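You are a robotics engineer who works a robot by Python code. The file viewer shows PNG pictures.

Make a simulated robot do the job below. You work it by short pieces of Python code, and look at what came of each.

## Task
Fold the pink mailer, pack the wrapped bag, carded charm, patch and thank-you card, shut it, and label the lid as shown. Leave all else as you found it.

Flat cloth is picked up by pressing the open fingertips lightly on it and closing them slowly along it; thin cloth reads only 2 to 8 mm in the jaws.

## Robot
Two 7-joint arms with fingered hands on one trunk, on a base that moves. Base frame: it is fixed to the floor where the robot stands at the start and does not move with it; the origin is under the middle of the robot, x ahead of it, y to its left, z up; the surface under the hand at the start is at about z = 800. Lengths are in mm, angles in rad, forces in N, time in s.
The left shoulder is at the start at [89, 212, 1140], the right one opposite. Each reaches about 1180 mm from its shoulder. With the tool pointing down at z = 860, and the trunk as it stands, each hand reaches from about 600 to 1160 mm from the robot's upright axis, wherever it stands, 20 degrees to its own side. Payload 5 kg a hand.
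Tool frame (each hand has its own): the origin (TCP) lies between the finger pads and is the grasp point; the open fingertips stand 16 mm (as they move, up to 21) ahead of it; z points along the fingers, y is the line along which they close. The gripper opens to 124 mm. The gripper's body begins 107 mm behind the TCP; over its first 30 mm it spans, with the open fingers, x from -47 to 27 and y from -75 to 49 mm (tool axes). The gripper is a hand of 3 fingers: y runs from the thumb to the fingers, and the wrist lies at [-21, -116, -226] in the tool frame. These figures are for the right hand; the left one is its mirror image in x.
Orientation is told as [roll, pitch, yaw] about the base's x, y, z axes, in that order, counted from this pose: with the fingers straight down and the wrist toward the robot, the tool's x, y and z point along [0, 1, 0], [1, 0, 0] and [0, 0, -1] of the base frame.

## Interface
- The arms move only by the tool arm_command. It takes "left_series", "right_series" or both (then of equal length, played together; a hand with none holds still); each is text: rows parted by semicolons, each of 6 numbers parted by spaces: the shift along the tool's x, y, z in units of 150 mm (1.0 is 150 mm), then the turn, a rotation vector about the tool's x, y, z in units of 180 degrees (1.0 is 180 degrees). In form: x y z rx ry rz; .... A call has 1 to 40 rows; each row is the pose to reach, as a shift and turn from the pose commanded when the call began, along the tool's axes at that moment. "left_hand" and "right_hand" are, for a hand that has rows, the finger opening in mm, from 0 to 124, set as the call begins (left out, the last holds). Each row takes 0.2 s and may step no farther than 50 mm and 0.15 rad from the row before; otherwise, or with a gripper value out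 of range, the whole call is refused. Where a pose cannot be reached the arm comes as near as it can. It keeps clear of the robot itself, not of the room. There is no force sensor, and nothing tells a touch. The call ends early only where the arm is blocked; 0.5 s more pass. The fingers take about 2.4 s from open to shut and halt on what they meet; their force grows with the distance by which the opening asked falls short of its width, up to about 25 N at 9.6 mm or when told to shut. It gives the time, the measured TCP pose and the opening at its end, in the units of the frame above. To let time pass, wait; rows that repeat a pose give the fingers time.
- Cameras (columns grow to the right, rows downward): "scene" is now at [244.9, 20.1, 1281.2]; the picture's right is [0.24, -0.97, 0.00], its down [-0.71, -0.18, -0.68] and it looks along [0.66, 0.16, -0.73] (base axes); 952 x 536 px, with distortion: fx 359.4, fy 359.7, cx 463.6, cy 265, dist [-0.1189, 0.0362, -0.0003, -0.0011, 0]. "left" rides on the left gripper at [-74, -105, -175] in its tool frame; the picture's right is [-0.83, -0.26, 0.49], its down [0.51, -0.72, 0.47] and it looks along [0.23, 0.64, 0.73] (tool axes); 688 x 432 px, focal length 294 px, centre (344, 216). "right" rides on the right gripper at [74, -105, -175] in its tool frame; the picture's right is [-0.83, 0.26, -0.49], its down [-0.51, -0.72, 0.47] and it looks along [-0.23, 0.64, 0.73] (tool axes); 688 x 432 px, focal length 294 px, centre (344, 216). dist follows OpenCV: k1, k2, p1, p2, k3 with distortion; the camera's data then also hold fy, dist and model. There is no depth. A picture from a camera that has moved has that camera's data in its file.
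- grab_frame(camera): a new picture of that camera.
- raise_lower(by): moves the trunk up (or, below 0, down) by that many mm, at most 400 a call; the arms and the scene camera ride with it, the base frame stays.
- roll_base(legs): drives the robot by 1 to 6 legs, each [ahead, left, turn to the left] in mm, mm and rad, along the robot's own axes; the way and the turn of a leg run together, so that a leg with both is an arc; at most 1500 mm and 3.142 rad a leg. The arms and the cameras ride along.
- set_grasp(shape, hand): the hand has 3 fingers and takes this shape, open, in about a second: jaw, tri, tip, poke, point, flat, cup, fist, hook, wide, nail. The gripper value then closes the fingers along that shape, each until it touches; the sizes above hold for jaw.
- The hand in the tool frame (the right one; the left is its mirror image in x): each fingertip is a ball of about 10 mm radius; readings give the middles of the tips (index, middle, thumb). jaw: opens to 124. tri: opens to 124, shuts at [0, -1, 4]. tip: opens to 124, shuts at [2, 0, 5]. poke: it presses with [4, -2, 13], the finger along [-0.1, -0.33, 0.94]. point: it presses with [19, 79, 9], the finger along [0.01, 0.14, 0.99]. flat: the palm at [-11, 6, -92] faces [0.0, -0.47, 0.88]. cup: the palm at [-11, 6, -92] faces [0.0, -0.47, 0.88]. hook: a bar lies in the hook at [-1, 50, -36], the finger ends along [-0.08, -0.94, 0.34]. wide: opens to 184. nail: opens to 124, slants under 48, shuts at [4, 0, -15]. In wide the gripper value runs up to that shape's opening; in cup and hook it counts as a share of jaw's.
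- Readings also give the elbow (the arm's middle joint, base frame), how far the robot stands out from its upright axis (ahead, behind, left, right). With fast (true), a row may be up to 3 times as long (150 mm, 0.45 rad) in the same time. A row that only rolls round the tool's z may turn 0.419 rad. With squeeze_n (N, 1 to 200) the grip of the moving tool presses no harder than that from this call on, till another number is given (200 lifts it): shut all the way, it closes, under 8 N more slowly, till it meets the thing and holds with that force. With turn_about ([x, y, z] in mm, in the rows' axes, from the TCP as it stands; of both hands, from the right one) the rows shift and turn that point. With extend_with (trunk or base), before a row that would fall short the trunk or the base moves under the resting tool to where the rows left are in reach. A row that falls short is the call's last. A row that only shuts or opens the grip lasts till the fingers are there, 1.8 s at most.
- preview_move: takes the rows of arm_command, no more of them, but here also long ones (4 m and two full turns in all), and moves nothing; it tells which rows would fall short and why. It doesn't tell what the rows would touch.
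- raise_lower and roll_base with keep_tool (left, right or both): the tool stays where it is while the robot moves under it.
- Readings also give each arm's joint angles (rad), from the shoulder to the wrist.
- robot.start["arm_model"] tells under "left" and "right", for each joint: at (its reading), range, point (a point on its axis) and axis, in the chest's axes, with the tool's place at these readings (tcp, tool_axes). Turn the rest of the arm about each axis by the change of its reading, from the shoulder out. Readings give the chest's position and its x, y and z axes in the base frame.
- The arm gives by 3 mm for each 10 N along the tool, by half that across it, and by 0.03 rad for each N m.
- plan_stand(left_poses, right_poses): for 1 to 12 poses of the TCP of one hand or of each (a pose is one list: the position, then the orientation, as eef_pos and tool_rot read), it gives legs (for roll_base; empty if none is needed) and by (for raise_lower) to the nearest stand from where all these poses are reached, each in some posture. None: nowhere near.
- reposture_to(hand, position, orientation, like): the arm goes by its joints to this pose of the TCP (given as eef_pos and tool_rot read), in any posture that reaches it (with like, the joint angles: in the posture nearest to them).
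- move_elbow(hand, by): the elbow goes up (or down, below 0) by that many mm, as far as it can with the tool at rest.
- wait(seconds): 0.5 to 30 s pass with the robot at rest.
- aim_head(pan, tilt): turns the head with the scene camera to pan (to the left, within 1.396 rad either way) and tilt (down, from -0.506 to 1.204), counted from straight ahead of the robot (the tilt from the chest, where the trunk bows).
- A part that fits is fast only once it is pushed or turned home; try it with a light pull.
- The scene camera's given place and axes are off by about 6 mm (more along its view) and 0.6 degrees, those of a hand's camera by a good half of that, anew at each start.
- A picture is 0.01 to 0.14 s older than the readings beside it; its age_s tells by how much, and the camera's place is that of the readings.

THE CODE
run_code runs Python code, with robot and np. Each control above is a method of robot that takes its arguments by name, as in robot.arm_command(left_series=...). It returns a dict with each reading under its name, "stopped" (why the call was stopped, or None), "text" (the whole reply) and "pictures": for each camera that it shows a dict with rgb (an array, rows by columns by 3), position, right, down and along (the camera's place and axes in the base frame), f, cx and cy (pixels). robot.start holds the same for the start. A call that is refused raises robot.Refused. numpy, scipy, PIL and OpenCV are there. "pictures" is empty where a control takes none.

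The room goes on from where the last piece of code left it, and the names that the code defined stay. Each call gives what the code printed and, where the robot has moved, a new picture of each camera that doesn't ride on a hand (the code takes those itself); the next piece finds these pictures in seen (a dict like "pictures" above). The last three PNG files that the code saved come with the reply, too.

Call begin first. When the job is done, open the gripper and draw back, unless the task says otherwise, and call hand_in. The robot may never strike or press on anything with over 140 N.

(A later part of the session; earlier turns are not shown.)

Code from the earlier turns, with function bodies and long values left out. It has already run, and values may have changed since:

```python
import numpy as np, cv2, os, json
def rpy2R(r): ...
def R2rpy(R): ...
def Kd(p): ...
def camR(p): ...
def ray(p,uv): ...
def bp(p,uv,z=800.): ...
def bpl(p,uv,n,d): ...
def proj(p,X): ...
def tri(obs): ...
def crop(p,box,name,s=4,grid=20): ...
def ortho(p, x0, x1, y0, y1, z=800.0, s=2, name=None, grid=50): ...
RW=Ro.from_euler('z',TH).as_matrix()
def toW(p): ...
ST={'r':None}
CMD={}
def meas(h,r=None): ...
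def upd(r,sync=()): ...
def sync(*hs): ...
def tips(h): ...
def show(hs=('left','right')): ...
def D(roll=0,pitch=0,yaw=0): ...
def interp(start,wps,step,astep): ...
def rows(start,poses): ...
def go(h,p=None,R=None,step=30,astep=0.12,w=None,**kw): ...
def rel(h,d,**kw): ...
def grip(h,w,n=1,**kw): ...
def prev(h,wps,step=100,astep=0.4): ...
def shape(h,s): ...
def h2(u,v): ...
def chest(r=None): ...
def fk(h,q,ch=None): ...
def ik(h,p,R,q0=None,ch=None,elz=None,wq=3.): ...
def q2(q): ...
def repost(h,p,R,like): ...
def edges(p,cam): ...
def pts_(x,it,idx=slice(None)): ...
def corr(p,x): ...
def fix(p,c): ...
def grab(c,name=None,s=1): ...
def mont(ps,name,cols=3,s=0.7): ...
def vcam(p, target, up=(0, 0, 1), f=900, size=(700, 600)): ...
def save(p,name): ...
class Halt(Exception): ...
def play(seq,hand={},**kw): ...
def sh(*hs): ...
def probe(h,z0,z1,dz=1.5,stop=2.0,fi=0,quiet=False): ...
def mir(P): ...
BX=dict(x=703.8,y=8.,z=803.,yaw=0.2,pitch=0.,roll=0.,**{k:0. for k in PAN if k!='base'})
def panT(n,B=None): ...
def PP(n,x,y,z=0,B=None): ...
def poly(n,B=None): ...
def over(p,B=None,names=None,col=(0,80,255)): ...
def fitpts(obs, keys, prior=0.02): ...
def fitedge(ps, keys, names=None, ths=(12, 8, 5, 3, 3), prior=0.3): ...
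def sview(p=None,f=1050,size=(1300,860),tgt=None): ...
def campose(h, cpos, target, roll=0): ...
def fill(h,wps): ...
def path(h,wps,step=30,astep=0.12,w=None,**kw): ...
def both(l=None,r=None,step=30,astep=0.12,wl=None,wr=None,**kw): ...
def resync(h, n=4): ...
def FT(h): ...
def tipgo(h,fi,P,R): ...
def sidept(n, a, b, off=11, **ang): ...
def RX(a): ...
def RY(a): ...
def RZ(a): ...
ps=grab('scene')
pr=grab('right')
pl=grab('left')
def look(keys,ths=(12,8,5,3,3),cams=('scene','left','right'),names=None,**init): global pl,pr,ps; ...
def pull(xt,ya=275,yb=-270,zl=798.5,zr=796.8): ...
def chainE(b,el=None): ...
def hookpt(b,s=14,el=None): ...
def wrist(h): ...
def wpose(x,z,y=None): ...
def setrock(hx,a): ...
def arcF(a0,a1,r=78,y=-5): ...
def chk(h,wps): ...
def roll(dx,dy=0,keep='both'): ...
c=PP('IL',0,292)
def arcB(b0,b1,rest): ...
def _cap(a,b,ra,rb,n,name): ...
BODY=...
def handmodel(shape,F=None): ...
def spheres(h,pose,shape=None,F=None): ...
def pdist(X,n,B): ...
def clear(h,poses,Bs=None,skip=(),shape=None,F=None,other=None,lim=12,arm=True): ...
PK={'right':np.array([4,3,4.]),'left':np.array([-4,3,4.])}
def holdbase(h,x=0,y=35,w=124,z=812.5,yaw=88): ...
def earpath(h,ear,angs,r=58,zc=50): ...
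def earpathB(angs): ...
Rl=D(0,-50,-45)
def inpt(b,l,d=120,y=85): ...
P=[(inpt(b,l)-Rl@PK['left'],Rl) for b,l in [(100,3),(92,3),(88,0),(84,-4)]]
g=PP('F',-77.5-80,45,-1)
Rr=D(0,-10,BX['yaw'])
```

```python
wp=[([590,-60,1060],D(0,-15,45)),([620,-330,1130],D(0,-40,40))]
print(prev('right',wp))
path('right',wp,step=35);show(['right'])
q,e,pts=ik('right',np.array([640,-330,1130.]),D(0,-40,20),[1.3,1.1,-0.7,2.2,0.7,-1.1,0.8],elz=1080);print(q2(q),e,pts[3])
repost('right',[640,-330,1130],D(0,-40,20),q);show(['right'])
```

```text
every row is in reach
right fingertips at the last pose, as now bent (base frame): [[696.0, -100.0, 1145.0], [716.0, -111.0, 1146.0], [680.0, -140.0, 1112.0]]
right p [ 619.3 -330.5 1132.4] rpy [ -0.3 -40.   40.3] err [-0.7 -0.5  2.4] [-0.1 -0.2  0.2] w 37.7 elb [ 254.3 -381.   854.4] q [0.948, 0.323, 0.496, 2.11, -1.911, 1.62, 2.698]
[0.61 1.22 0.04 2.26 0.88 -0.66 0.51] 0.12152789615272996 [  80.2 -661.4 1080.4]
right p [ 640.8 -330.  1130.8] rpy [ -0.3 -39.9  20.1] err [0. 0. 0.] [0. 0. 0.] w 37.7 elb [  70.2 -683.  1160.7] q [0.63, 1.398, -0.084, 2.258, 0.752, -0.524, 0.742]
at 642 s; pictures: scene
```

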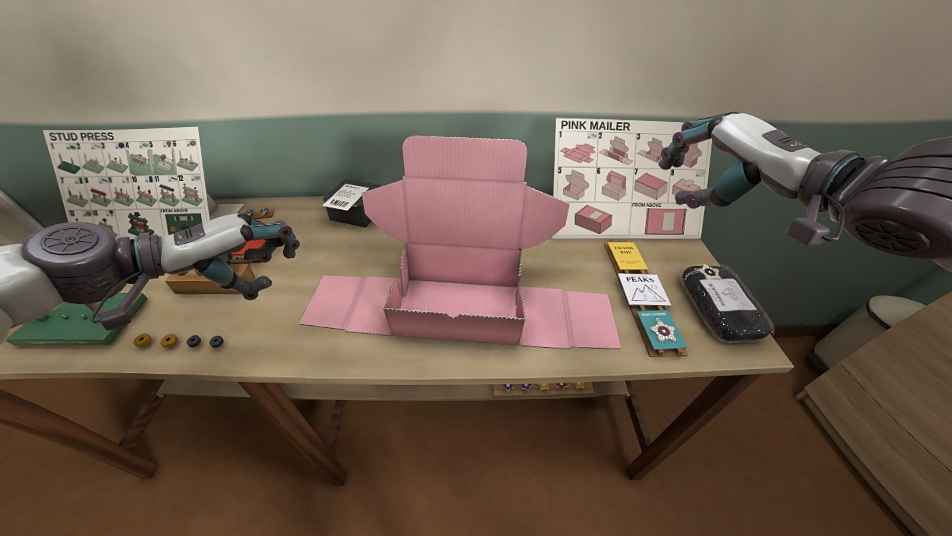

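```python
def sh(*hs):
    for h in hs or ('left','right'):
        p,R=meas(h);c=CMD[h];q=ST['r'][h+'_joint angles']
        print(h[0].upper(),p,'rpy',np.degrees(R2rpy(R)),'err',p-c[0],'w',ST['r'][h+'_width'],'tips',*tips(h),'elb',np.round(RW.T@np.array(ST['r'][h+'_elbow'])).astype(int),'q567',q2(q[4:]),'FLIPPED' if q[5]>0 else '')
roll(-50)
look(['x','y','yaw','B','F','lid'],ths=(12,8,5,3))
g=PP('F',-77.5-80,45,-1)
Rr=D(0,-10,BX['yaw'])
wp=[([600,-200,1050],D(0,-15,10)),(g+[-12,0,80],Rr)];chk('right',wp)
path('right',wp,step=35,w=36);resync('right',2);resync('left',2)
path('right',[(g+[-1,0,2],Rr)],step=15)
grip('right',0,2,squeeze_n=12);sh('right')
Rl=D(0,-35,-58+BX['yaw'])
c=PP('IL',-55,308);print(c)
out=-(RZ(-58+BX['yaw'])@[1,0,0])
P=[tipgo('left',2,[c[0]+out[0]*45,c[1]+out[1]*45,z],Rl) for z in (900,826)]
clear('left',interp(CMD['left'],P,25,.3),other=CMD['right']);chk('left',P)
path('left',P,step=25);sh('left')
look(['x','y','yaw','B','F'],ths=(12,8,5,3))
mont([over(vcam(ps,[640,120,850],f=800)),over(pl)],'a.png',2,1)
```

```text
base [-102.2   -1.8    0. ] 0.303 None
{'x': 663.3, 'y': 6.2, 'yaw': -5.6, 'B': 80.9, 'F': 81.6, 'lid': 3.1} n 1275 med 0.86
R [576.9  58.1 882.7] rpy [  0.2 -10.4  -5.6] err [-0.1 -1.8 -0.3] w 1.5 tips [584.2  65.8 880. ] [583.6  40.8 879.6] [566.2  59.1 877.4] elb [ 307 -341  918] q567 [0.09 -1.78 1.18] 
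[638.9 318.2 802. ]
left clear: t0/table 6@6 of 7
L [638.  329.2 830.6] rpy [ -0.1 -35.3 -63.7] err [-0.3  2.7 -1.3] w 48.7 tips [643.7 310.9 860.9] [632.9 367.3 874.1] [618.6 361.2 824.5] elb [ 136  622 1050] q567 [2.53 -0.82 -1.56] 
{'x': 660.6, 'y': 7.8, 'yaw': -5.7, 'B': 81.6, 'F': 80.5} n 1091 med 0.85
at 655 s; pictures: scene, a.png
```

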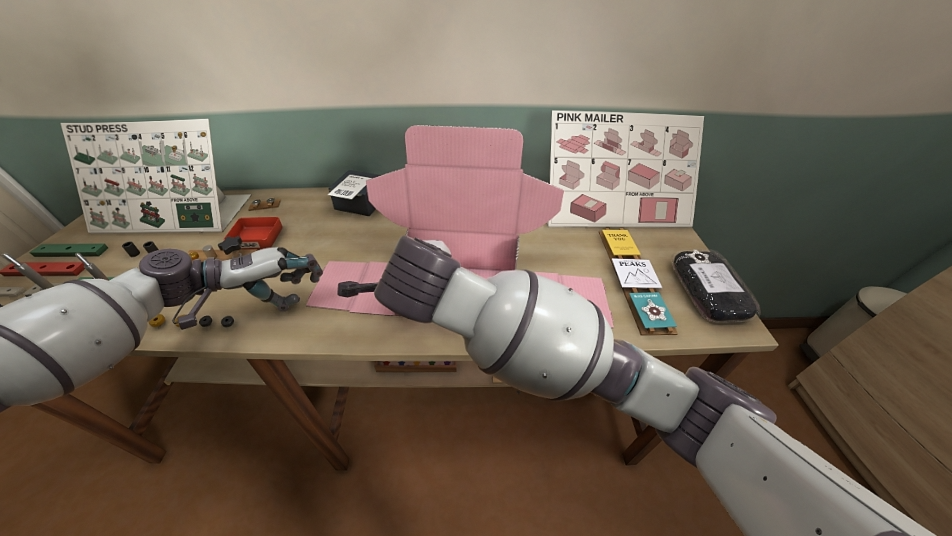

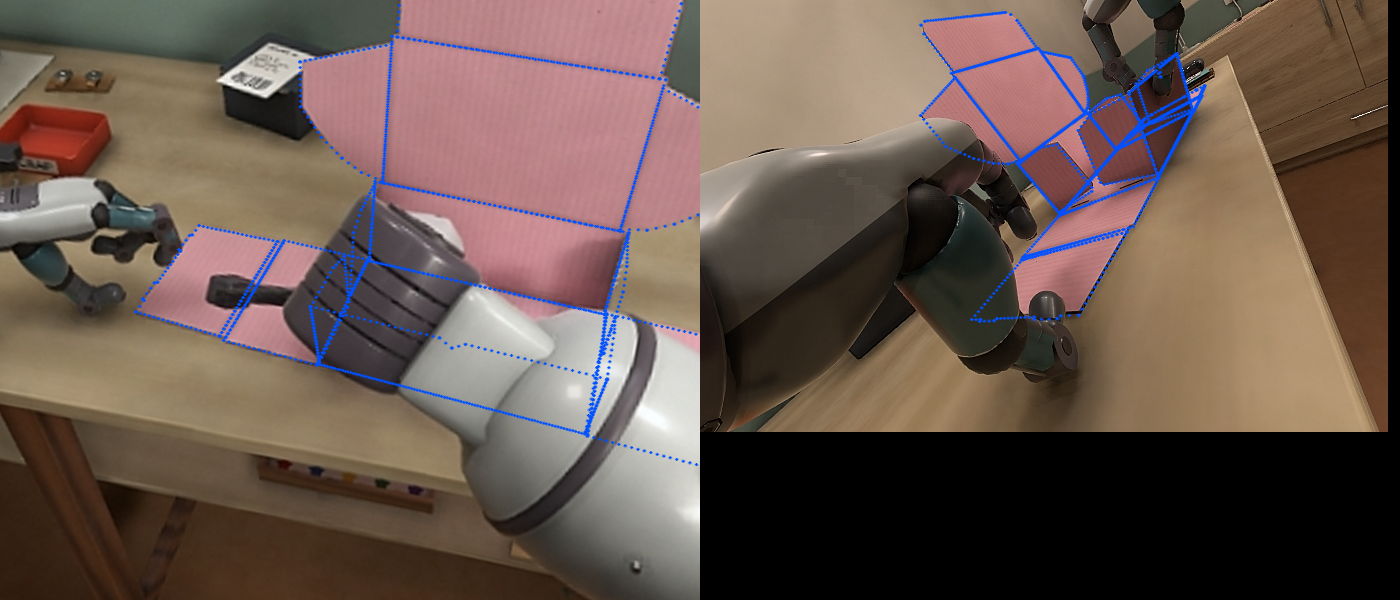

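```python
piv=PP('base',77.5,0,-2);Rb=RZ(BX['yaw']);G0=CMD['right']
def tiltpose(a,k=0.4):
    M=Rb@RY(a)@Rb.T;return (piv+M@(G0[0]-piv),Rb@RY(a*k)@Rb.T@G0[1])
path('right',[tiltpose(a) for a in np.linspace(2,18,9)],step=8);sh('right')
BX0=dict(BX)
c0=piv+Rb@RY(18)@Rb.T@(PP('base',0,0)-piv)
look(['x','y','z','yaw','pitch','roll','F','B','SL'],x=c0[0],y=c0[1],z=c0[2],pitch=18,ths=(20,12,8,5,3))
print(PP('IL',-55,326),PP('IL',-55,300))
mont([over(vcam(ps,[640,120,850],f=800)),over(pl)],'a.png',2,1)
```

```text
R [610.7  57.6 928.8] rpy [ 0.2 -3.  -5.6] err [ 0.1  1.  -1.4] w 0.5 tips [618.1  66.4 924.2] [615.2  40.4 924. ] [599.1  58.8 925.5] elb [ 337 -322  948] q567 [0.28 -1.84 1.09] 
{'x': 666.7, 'y': 6.1, 'z': 825.8, 'yaw': -6.0, 'pitch': 17.0, 'roll': 0.1, 'F': 79.7, 'B': 81.8, 'SL': 0.3} n 1019 med 0.63
[649.1 335.8 843.7] [646.3 309.9 843.5]
at 657 s; pictures: scene, a.png
```

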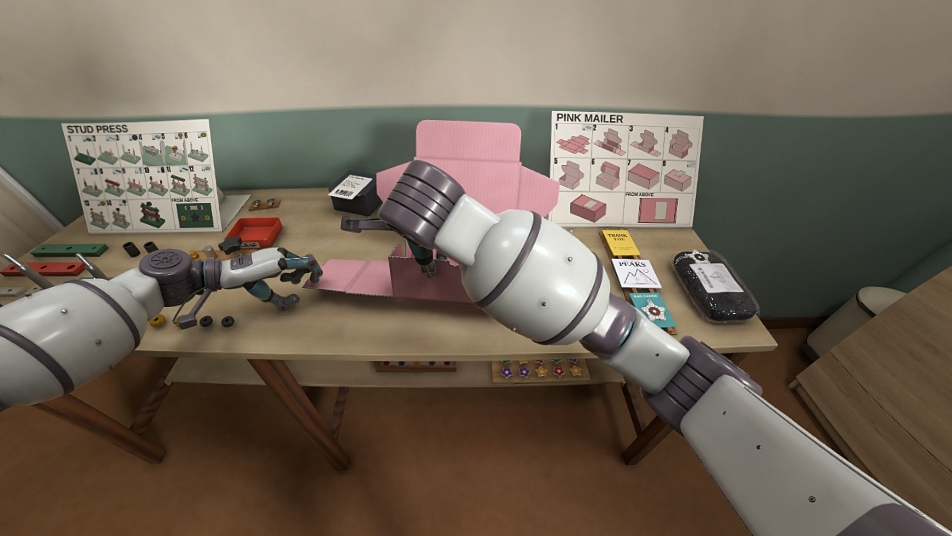

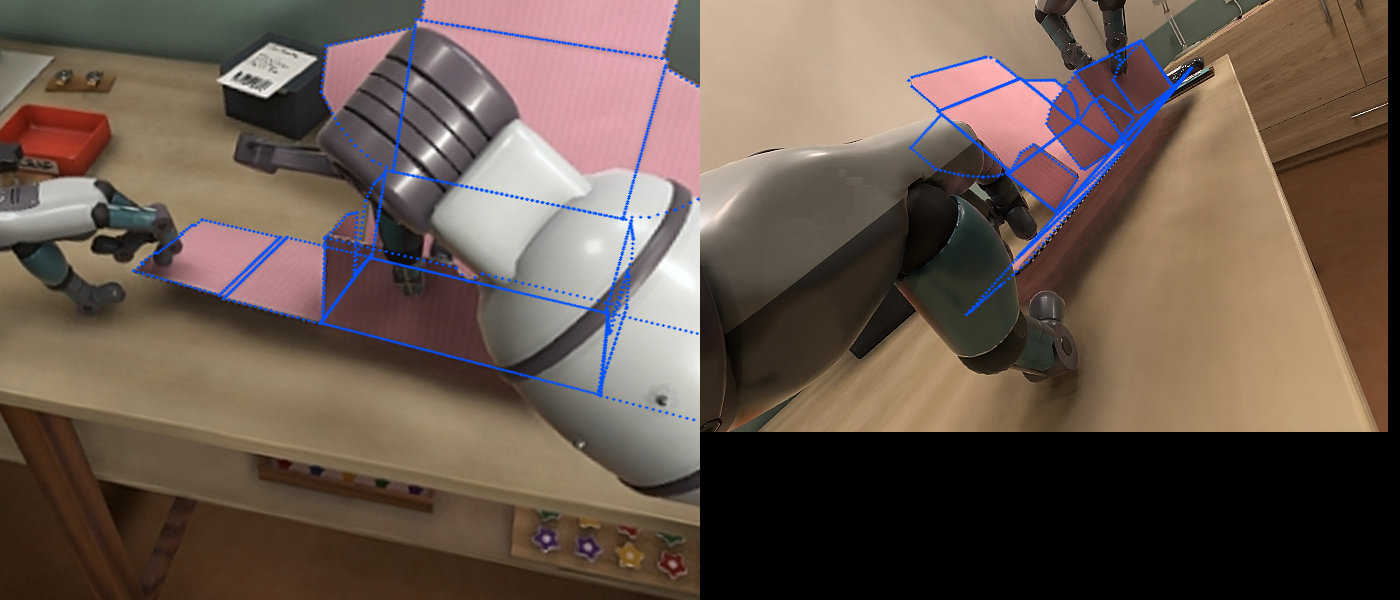

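```python
Rl=CMD['left'][1]
path('left',[tipgo('left',2,[648,319,826],Rl)],step=8);sh('left')
path('right',[tiltpose(a) for a in np.linspace(16,0,9)],step=8);sh('right')
BX.update(BX0)
look(['x','y','yaw','roll','SL','tL','IL','F'],SL=6,tL=3,IL=3,ths=(15,8,5,3))
grip('right',36,2)
path('right',[(CMD['right'][0]+[-5,0,60],None),([620,-60,965],D(0,-8,35))],step=25)
look(['x','y','z','yaw','roll','SL','tL','IL','F'],ths=(15,8,5,3))
mont([over(vcam(ps,[640,120,850],f=800)),over(pl)],'a.png',2,1)
```

```text
L [667.6 287.9 833. ] rpy [ -0.1 -35.1 -63.7] err [0.2 0.9 1.1] w 48.7 tips [673.4 269.5 863.2] [662.5 325.8 876.7] [648.2 319.9 827.1] elb [ 165  602 1037] q567 [2.45 -0.79 -1.49] 
R [577.7  58.5 882.4] rpy [ -0.1 -10.3  -5.6] err [ 0.7 -1.4 -0.6] w 0.5 tips [585.3  66.7 879.6] [582.7  41.9 879.5] [566.6  59.6 877.6] elb [ 307 -343  922] q567 [0.09 -1.78 1.18] 
{'x': 658.8, 'y': 5.6, 'yaw': -6.5, 'roll': 0.3, 'SL': 10.2, 'tL': -9.6, 'IL': 13.2, 'F': 82.6} n 1068 med 0.93
{'x': 658.3, 'y': 3.1, 'z': 803.9, 'yaw': -6.3, 'roll': -0.0, 'SL': 10.1, 'tL': -9.5, 'IL': 13.6, 'F': 82.1} n 1292 med 0.78
at 665 s; pictures: scene, a.png
```

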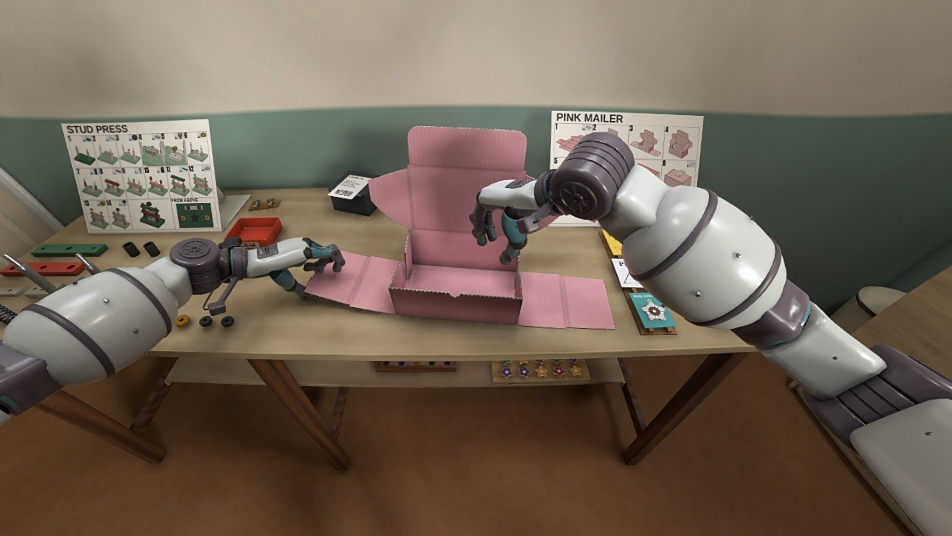

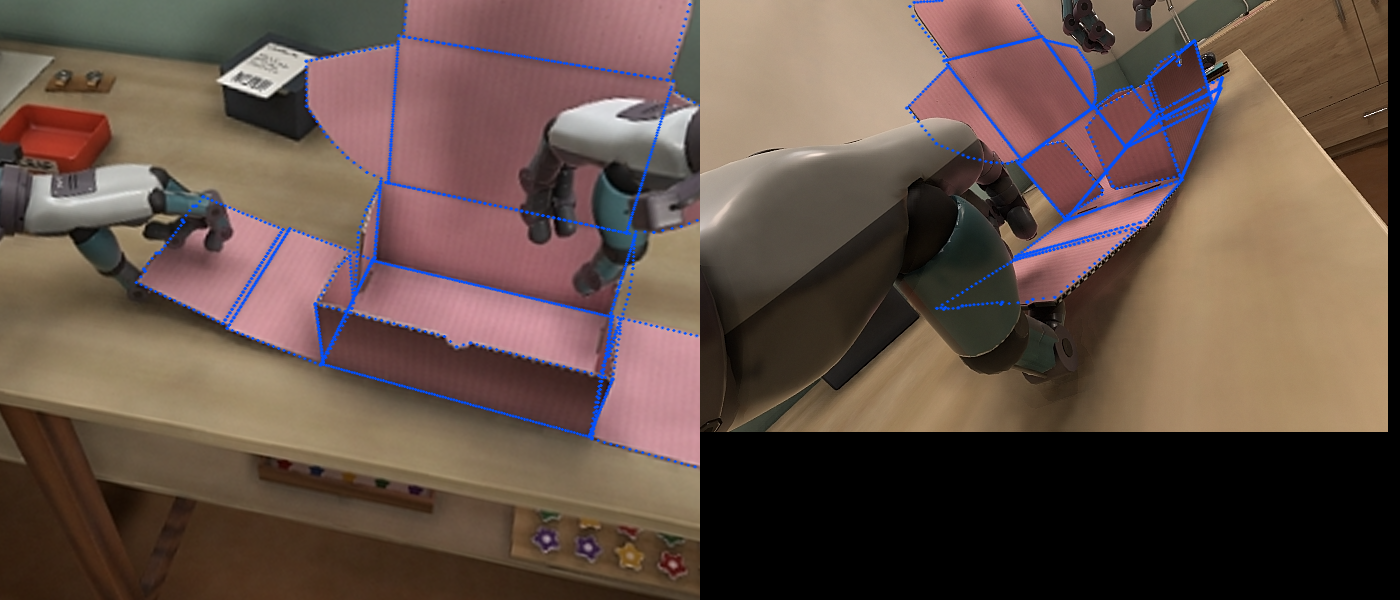

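```python
BX['z']=802.5
grip('right',20,2)
holdbase('right',x=-10,y=-55,w=20,z=813,yaw=80)
look(['x','y','yaw','SL','IL'],tL=2,IL=2,ths=(12,8,5,3))
def sideB(s,S,e): return dict(BX,**{'S'+s:S,'t'+s:e/2,'I'+s:e/2})
def flappt(s,S,e,x=-40,d=311,off=12): return PP('I'+s,x,d*(1 if s=='L' else -1),-1.5-off+1,sideB(s,S,e))
eps=lambda S: np.interp(S,[0,10,45,90],[0,4,18,20])
Rl=CMD['left'][1]
Ss=np.arange(10,91,4.)
P=[tipgo('left',2,flappt('L',S,eps(S)),Rl) for S in Ss];Bs=[sideB('L',S,eps(S)) for S in Ss]
print(P[0][0],CMD['left'][0])
clear('left',P,Bs,skip=[('t0','IL')],other=CMD['right']);chk('left',P[::3])
path('left',P[:10],step=12);sh()
look(['x','y','yaw','SL','IL'],SL=46,tL=9,IL=9,ths=(20,12,8,5,3))
mont([over(vcam(ps,[640,120,870],f=800)),over(pl)],'a.png',2,1)
```

```text
right clear: ok of 8
R [642.5 -50.7 817.8] rpy [-0.3 -0.9 73.8] err [ 0.2 -0.2  4.8] w 22.9 tips [640.6 -29.4 813.3] [663.3 -36.6 813. ] [636.  -70.9 814.3] elb [ 298 -464  985] q567 [1.33 -1.16 -0.55] 
{'x': 658.3, 'y': 3.0, 'yaw': -6.3, 'SL': 9.9, 'IL': 2.3} n 1078 med 0.91
[671.6 283.2 833.8] [667.5 286.9 831.9]
left clear: t1/IL -2@0, t0/table 8@0, m0/IL 9@9 of 21
L [663.9 219.2 950.2] rpy [  0.1 -35.3 -63.8] err [-0.5  0.6  0.3] w 47.1 tips [669.5 200.9 980.5] [658.7 257.3 993.8] [645.  251.7 943.9] elb [ 182  616 1082] q567 [2.31 -0.67 -1.17] 
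R [642.  -50.1 819.9] rpy [-0.4 -0.7 73.9] err [-0.3  0.3  6.9] w 21.1 tips [640.1 -28.8 815.3] [662.9 -36.  815.1] [636.7 -69.8 815.4] elb [ 300 -461  986] q567 [1.33 -1.17 -0.54] 
{'x': 658.8, 'y': 2.2, 'yaw': -6.1, 'SL': 46.3, 'IL': 9.6} n 1143 med 0.85
at 676 s; pictures: scene, a.png
```

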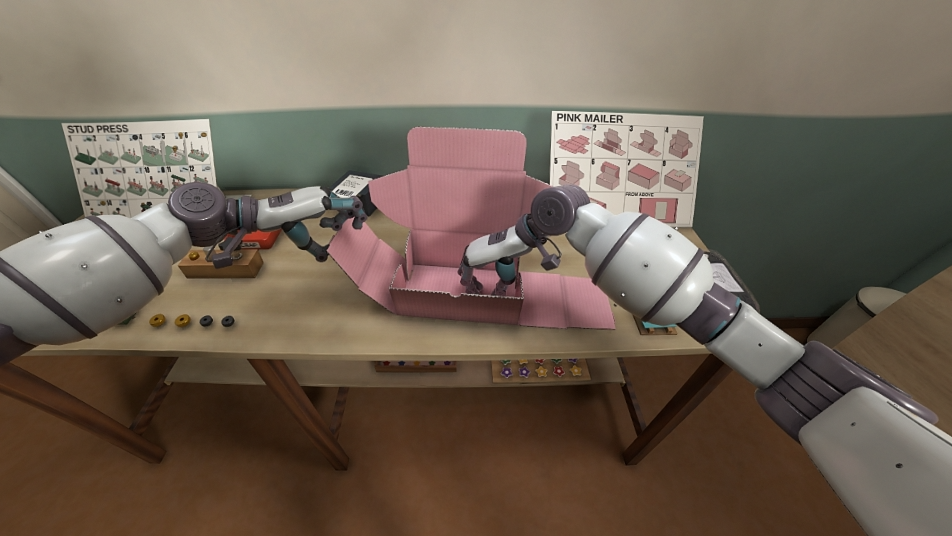

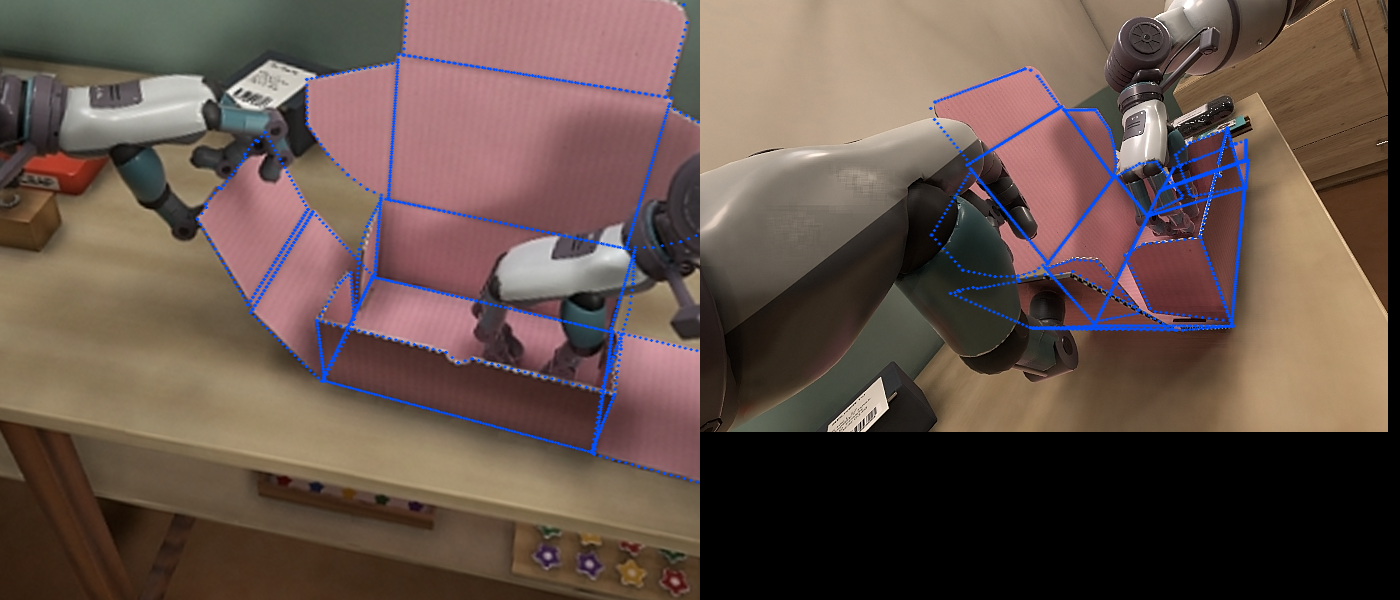

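```python
Ss=np.arange(50,91,4.)
P=[tipgo('left',2,flappt('L',S,eps(S)),Rl) for S in Ss]
path('left',P,step=12);sh()
look(['x','y','yaw','SL','IL','eFL','eBL'],SL=90,tL=10,IL=10,ths=(15,8,5,3))
mont([over(vcam(ps,[660,80,890],f=1000)),over(pl),over(pr)],'a.png',2,1)
```

```text
L [648.8  84.  991.3] rpy [  0.1 -35.1 -63.7] err [-0.9 -0.5 -0.1] w 46.9 tips [ 654.6   65.6 1021.5] [ 643.6  121.9 1035. ] [628.8 115.  983.9] elb [ 237  589 1110] q567 [2.03 -0.45 -0.78] 
R [641.9 -50.1 819.9] rpy [-0.4 -0.7 73.9] err [-0.4  0.4  6.9] w 21.6 tips [640.  -28.8 815.3] [662.8 -36.  815.1] [636.2 -70.4 817.1] elb [ 300 -461  986] q567 [1.33 -1.16 -0.55] 
{'x': 658.7, 'y': 2.6, 'yaw': -6.1, 'SL': 93.9, 'IL': 3.6, 'eFL': 101.2, 'eBL': 95.8} n 990 med 1.06
at 681 s; pictures: scene, a.png
```

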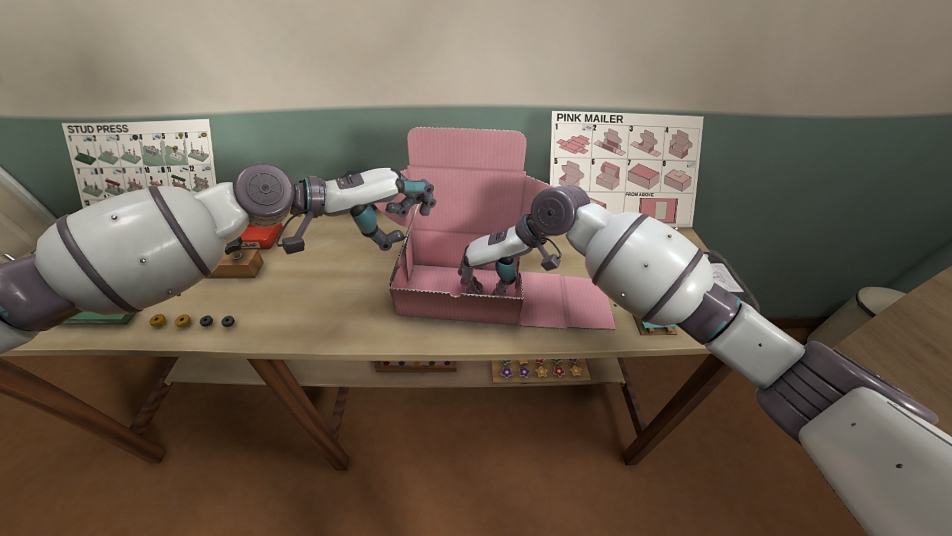

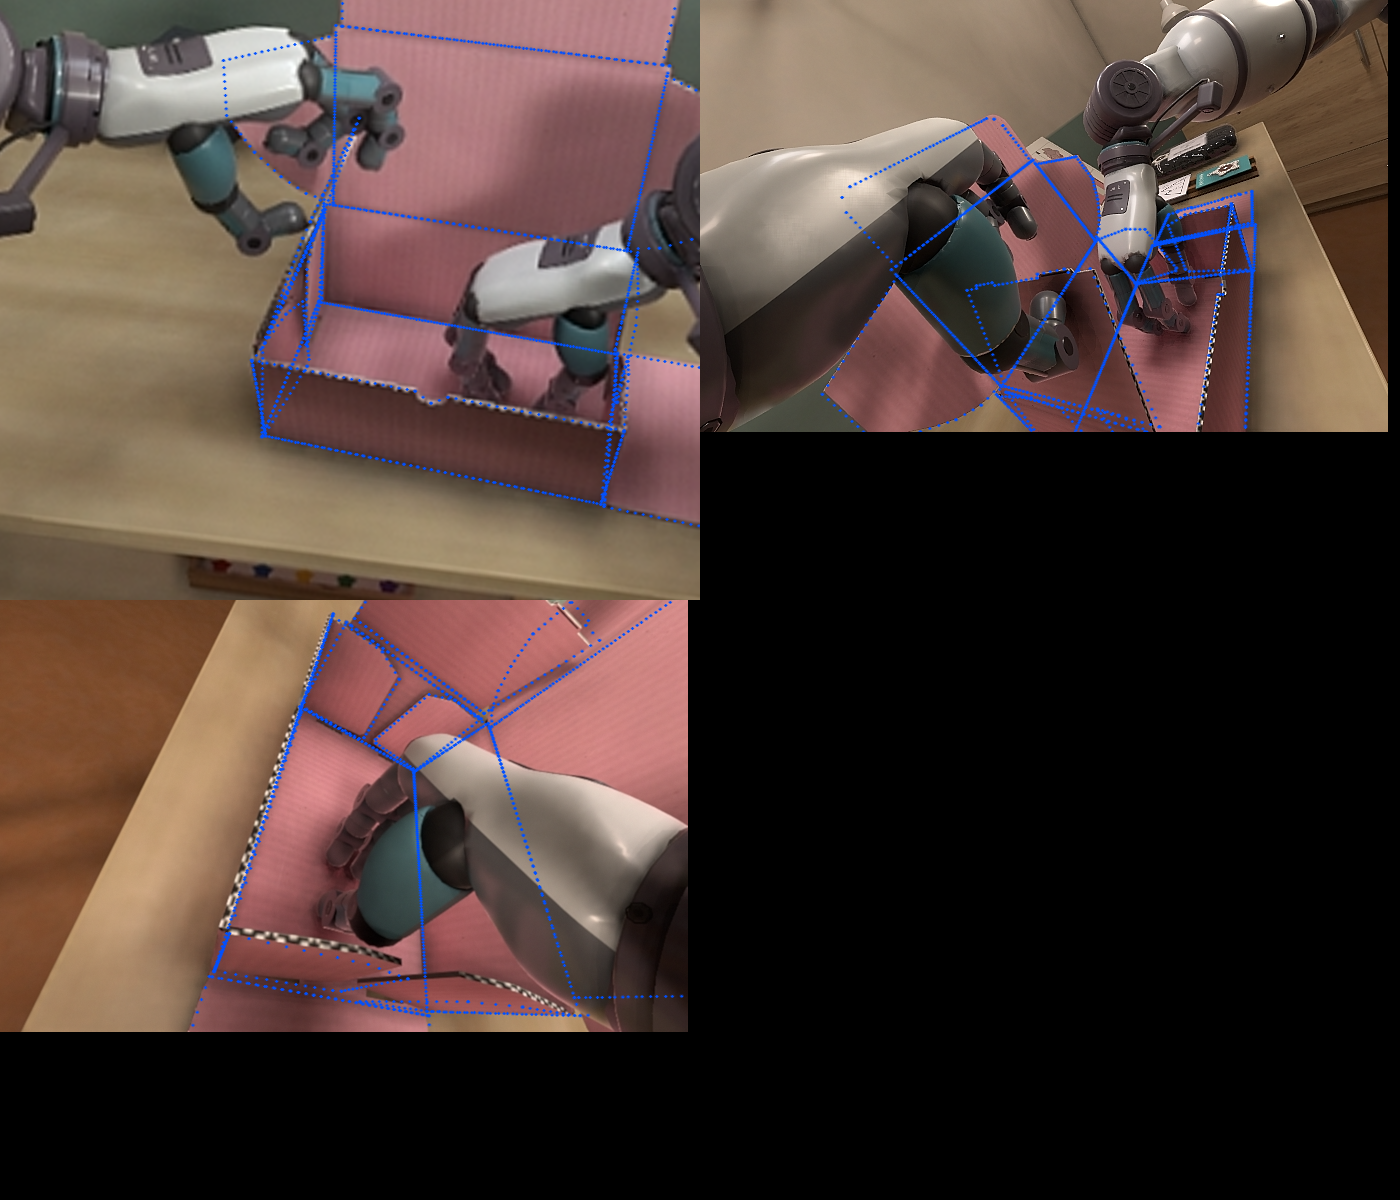

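```python
es=np.arange(24,65,5.)
P=[tipgo('left',2,flappt('L',90,e,d=310),Rl) for e in es];Bs=[sideB('L',90,e) for e in es]
clear('left',P,Bs,skip=[('t0','IL')],other=CMD['right']);chk('left',P[::3])
path('left',P,step=8);sh()
look(['x','y','yaw','SL','tL','IL','eFL','eBL'],SL=93,tL=28,IL=28,ths=(15,8,5,3))
mont([over(vcam(ps,[660,80,890],f=1000)),over(pl),over(pr),pr],'a.png',2,1)
```

```text
left clear: ok of 9
L [643.7  34.1 958.8] rpy [  0.1 -35.  -63.8] err [-1.6 -0.5  0.4] w 47.2 tips [649.4  15.6 989. ] [ 638.5   71.9 1002.5] [624.2  67.2 952.6] elb [ 262  571 1095] q567 [1.89 -0.36 -0.67] 
R [641.9 -50.3 820.3] rpy [-0.4 -0.7 73.9] err [-0.4  0.2  7.3] w 19.1 tips [639.9 -29.  815.7] [662.7 -36.2 815.5] [636.1 -70.7 816.3] elb [ 296 -456  988] q567 [1.33 -1.16 -0.54] 
{'x': 658.4, 'y': 2.9, 'yaw': -6.2, 'SL': 91.0, 'tL': 58.8, 'IL': 2.3, 'eFL': 99.7, 'eBL': 97.6} n 879 med 1.04
at 683 s; pictures: scene, a.png
```

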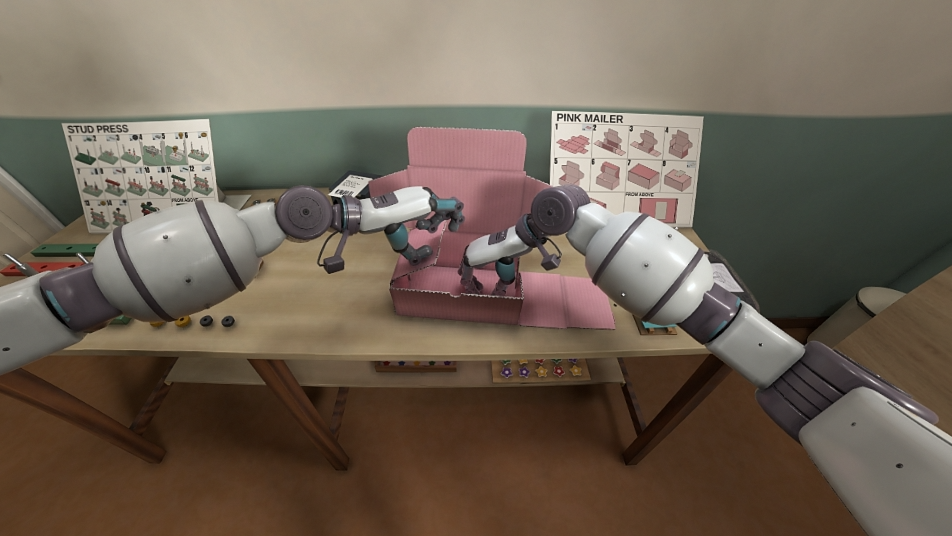

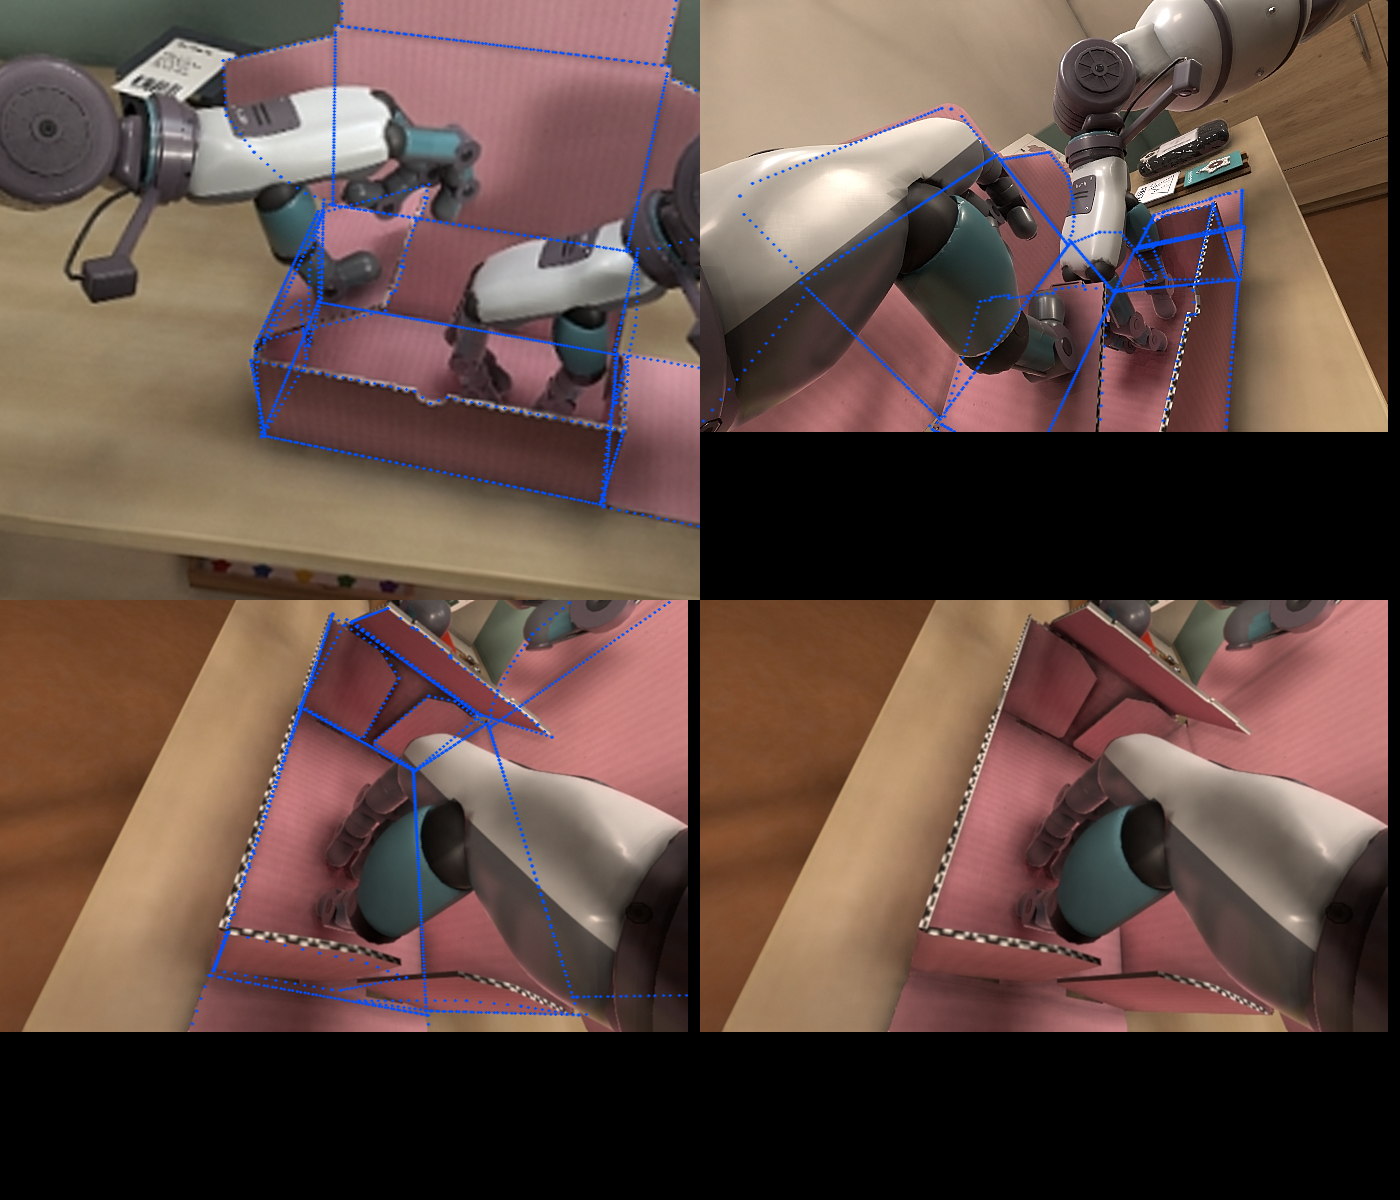

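```python
p0,R0r=CMD['right']
def rotabout(pose,M,c): return (c+M@(pose[0]-c),M@pose[1])
ax=RZ(BX['yaw'])
w1=[(p0+[0,0,15],R0r),(p0+[8,-4,50],R0r),(p0+[8,-40,85],D(0,-8,72)),(p0+[0,-110,150],D(0,-15,65))]
Pl=tipgo('left',2,flappt('L',90,54,d=310),Rl)
clear('right',interp(CMD['right'],w1,10,.1),other=CMD['left'],skip=['base'],lim=15)
clear('right',interp(CMD['right'],w1,10,.1),other=Pl,skip=['base'],lim=15)
old_hm=handmodel
def handmodel(shape,F=None):
    if shape!='point': return old_hm(shape,F)
    I=[(18,78,1),(16,73,-18),(13,60,-45),(8,34,-96)];M=[(-14,-10,-63),(-14,4,-42),(-15,36,-38),(-16,38,-96)];T=[(25,40,-33),(20,18,-38),(10,-18,-58),(0,-32,-105)]
    S=list(BODY)
    for nm,C,rs in (('i',I,(10,11,12,14)),('m',M,(10,11,12,14)),('t',T,(10,12,16,20))):
        for j in range(3): S+=_cap(C[j],C[j+1],rs[j],rs[j+1],3 if j<2 else 4,nm+str(j))[(1 if j else 0):]
    return S
PT={'right':np.array([18,78,1.]),'left':np.array([-18,78,1.])}
def pushpose(h,s,e,x,d=303,S=90,pit=None,yaw=None,off=12):
    sg=1 if s=='L' else -1
    R=D(0,np.interp(e,[60,110,180],[-10,-8,-12]) if pit is None else pit,sg*(np.interp(e,[60,120],[80,85]) if yaw is None else yaw)+BX['yaw'])
    return (flappt(s,S,e,x,d,off)-R@PT[h],R)
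for e in (70,80,90):
    Pl=tipgo('left',2,flappt('L',90,e,d=296,x=-48),Rl)
    print(e);clear('right',[pushpose('right','L',e,30)],[sideB('L',90,e)],shape='point',F=np.zeros((3,3)),other=Pl,skip=[('i0','IL')],lim=20)
es=np.arange(90,181,6.)
clear('right',[pushpose('right','L',e,np.interp(e,[90,130],[30,5])) for e in es],[sideB('L',90,e) for e in es],shape='point',F=np.zeros((3,3)),skip=[('i0','IL')],lim=15)
```

```text
right clear: t0/eFR 4@12, m0/table 6@0, i0/table 6@0, t0/table 6@0, t0/eBR 10@12, t1/eFR 14@2 of 22
right clear: t0/eFR 4@12, m0/table 6@0, i0/table 6@0, t0/table 6@0, t0/eBR 10@12, t1/eFR 14@2 of 22
70
right clear: i2/other 14@0, t0/other 14@0, i1/other 15@0 of 1
80
right clear: i2/other 14@0, t0/other 15@0, i1/other 16@0 of 1
90
right clear: i2/other 15@0, t0/other 16@0, i1/other 17@0 of 1
right clear: i0/eBL -4@15, i0/eFL 2@15, i0/SL 8@15, i1/eBL 13@15, i0/base 15@15 of 16
at 683 s; pictures: none, as the robot has not moved
```

```python
w1=[(p0+[0,0,15],R0r),(p0+[8,-4,52],R0r),(p0+[8,-32,88],D(0,-8,72)),(p0+[0,-110,160],D(0,-15,70))]
path('right',w1,step=15)
shape('right','point');resync('right',2);print(FT('right'))
look(['x','y','yaw','SL','IL'],tL=30,IL=31,ths=(12,8,5,3))
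P=[tipgo('left',2,flappt('L',90,e,d=d,x=x,off=13.5),Rl) for e,d,x in [(68,307,-42),(74,304,-44),(80,301,-46)]]
path('left',P,step=6);sh('left')
look(['x','y','yaw','SL','IL'],tL=40,IL=40,ths=(12,8,5,3))
e=BX['tL']+BX['IL']
Pp=pushpose('right','L',e,32,off=30)
clear('right',interp(CMD['right'],[Pp],15,.1),other=CMD['left'],lim=15)
path('right',[Pp],step=20);sh('right')
look(None)
mont([over(vcam(ps,[660,60,890],f=1000)),over(pl),over(pr)],'a.png',2,1)
```

```text
[[ 18.9  76.1   0.1]
 [-14.1  -8.7 -70. ]
 [ 23.2  36.5 -32.8]]
{'x': 657.1, 'y': 1.9, 'yaw': -5.5, 'SL': 90.9, 'IL': 28.9} n 1157 med 1.0
L [636.4  32.2 935.3] rpy [ -0.1 -34.9 -63.9] err [-0.   1.  -0.9] w 47.0 tips [642.1  13.8 965.4] [631.5  70.1 979.1] [617.8  64.6 928.7] elb [ 260  567 1094] q567 [1.90 -0.33 -0.69] 
{'x': 656.4, 'y': 1.7, 'yaw': -5.5, 'SL': 91.1, 'IL': 40.9} n 1062 med 1.01
right clear: t0/other 3@8, i1/other 10@8, i0/other 10@6 of 11
R [688.6 -22.9 934.4] rpy [-0.1 -9.5 76.5] err [-4.3  0.4 -0.6] w 119.0 tips [687.8  54.5 946.8] [ 697.5  -45.7 1002. ] [673.2  12.3 972.7] elb [ 337 -436 1022] q567 [1.49 -1.20 -0.62]
at 693 s; pictures: scene, a.png
```

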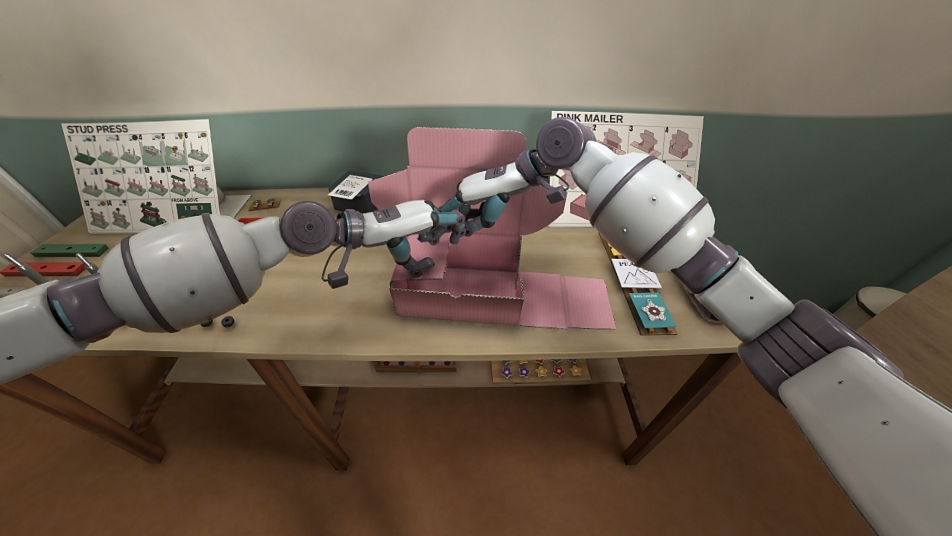

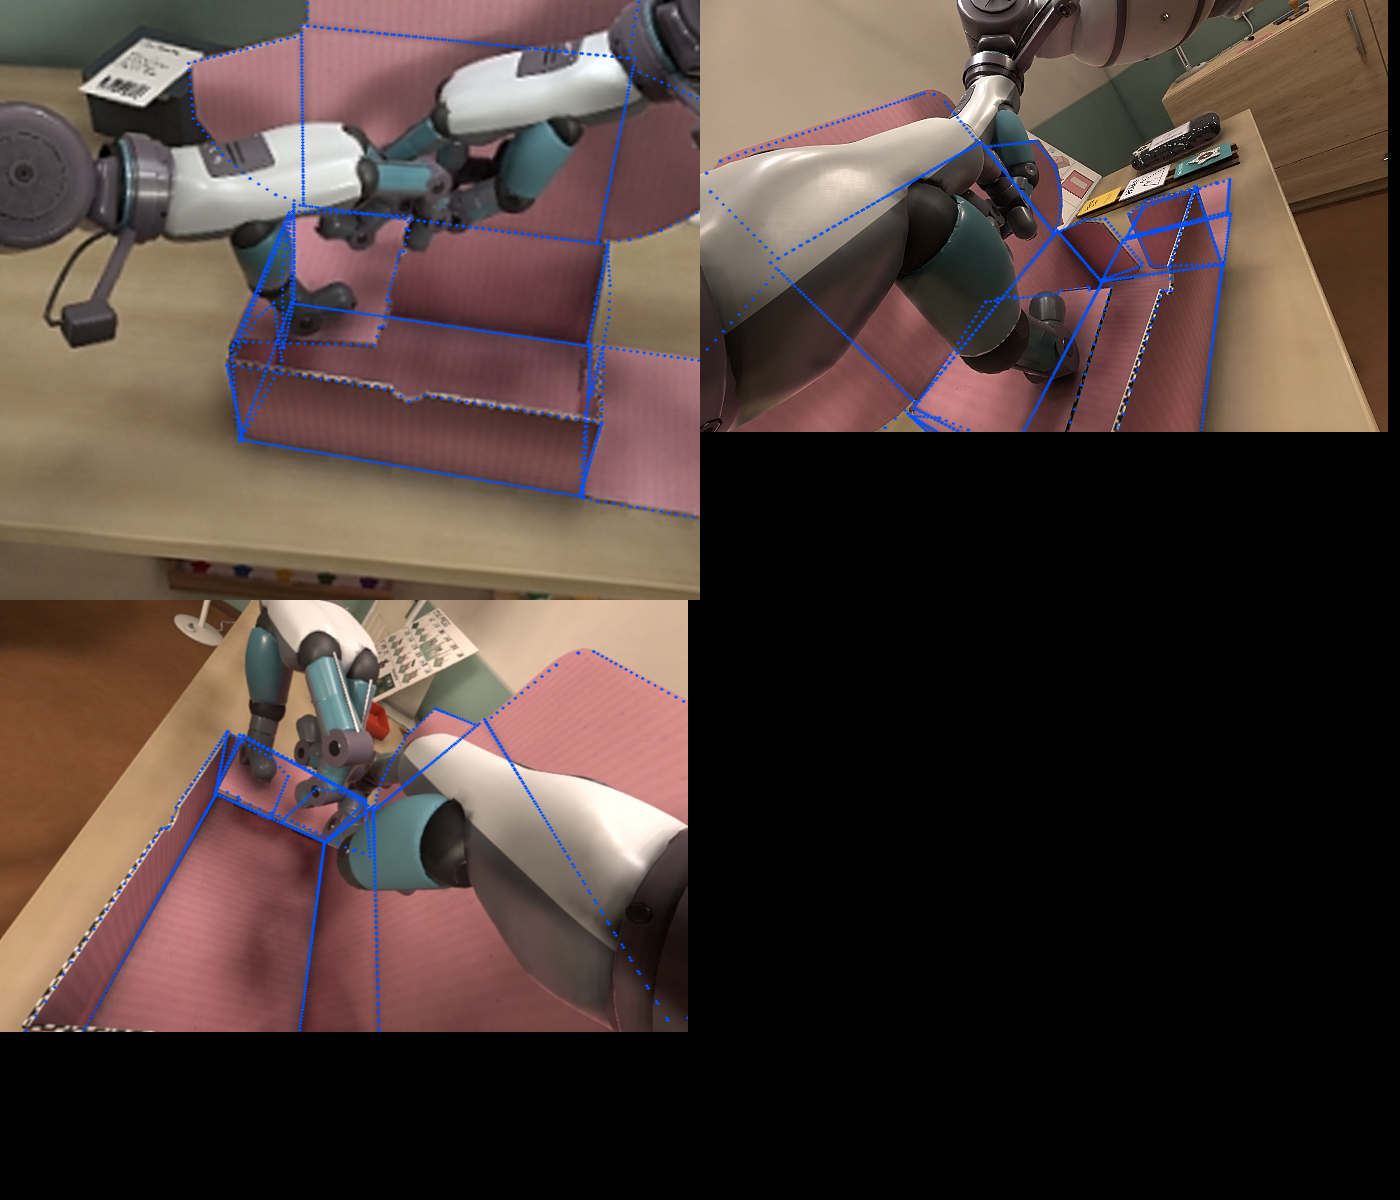

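```python
path('right',[pushpose('right','L',e_,36) for e_ in (78,86,94)],step=6);sh('right')
back=-(RZ(-63.8)@[1,0,0])
path('left',[(CMD['left'][0]+[0,0,8]+back*10,None),(CMD['left'][0]+[0,0,15]+back*70,None),(CMD['left'][0]+[0,0,15]+back*170,None)],step=15)
look(['x','y','yaw','SL','IL'],tL=47,IL=47,ths=(12,8,5,3))
shape('left','poke');resync('left',2)
def backpose(h,s,gap=0,z=55,x=0):
    sg=1 if s=='L' else -1
    R=D(0,-45,-sg*80+BX['yaw']);return (PP('base',x,sg*(127.5+2+10+gap),z)-R@PK[h],R)
wp=[backpose('left','L',50),backpose('left','L',12)]
clear('left',interp(CMD['left'],wp,15,.1),other=CMD['right'],lim=15);chk('left',wp)
path('left',wp,step=20);sh()
look(['x','y','yaw','SL','IL'],ths=(8,5,3))
mont([over(vcam(ps,[660,60,890],f=1000)),over(pl),over(pr)],'a.png',2,1)
```

```text
R [696.  -28.9 900.6] rpy [-0.3 -8.9 77.6] err [-1.8  1.8 -0.5] w 0.0 tips [693.6  50.1 912.5] [705.2 -50.8 968.5] [679.8   6.4 938.5] elb [ 332 -433 1011] q567 [1.49 -1.19 -0.69] 
{'x': 657.2, 'y': 1.7, 'yaw': -5.5, 'SL': 89.9, 'IL': 41.1} n 910 med 0.88
left clear: i0/SL 12@13 of 14
L [677.4 156.8 857.7] rpy [  0.1 -44.7 -85.3] err [ 2.  -1.  -0.4] w 0.0 tips [674.1 153.1 855.5] [686.4 200.3 895.2] [665.2 194.  891.1] elb [252 509 989] q567 [2.44 -1.16 -1.59] 
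R [696.3 -28.8 900.6] rpy [-0.3 -8.8 77.6] err [-1.4  1.9 -0.5] w 119.1 tips [693.4  50.  912.2] [705.6 -50.6 968.5] [680.1   6.6 938.5] elb [ 336 -432 1012] q567 [1.49 -1.19 -0.69] 
{'x': 657.6, 'y': 1.7, 'yaw': -5.6, 'SL': 89.5, 'IL': 41.8} n 837 med 0.82
at 704 s; pictures: scene, a.png
```

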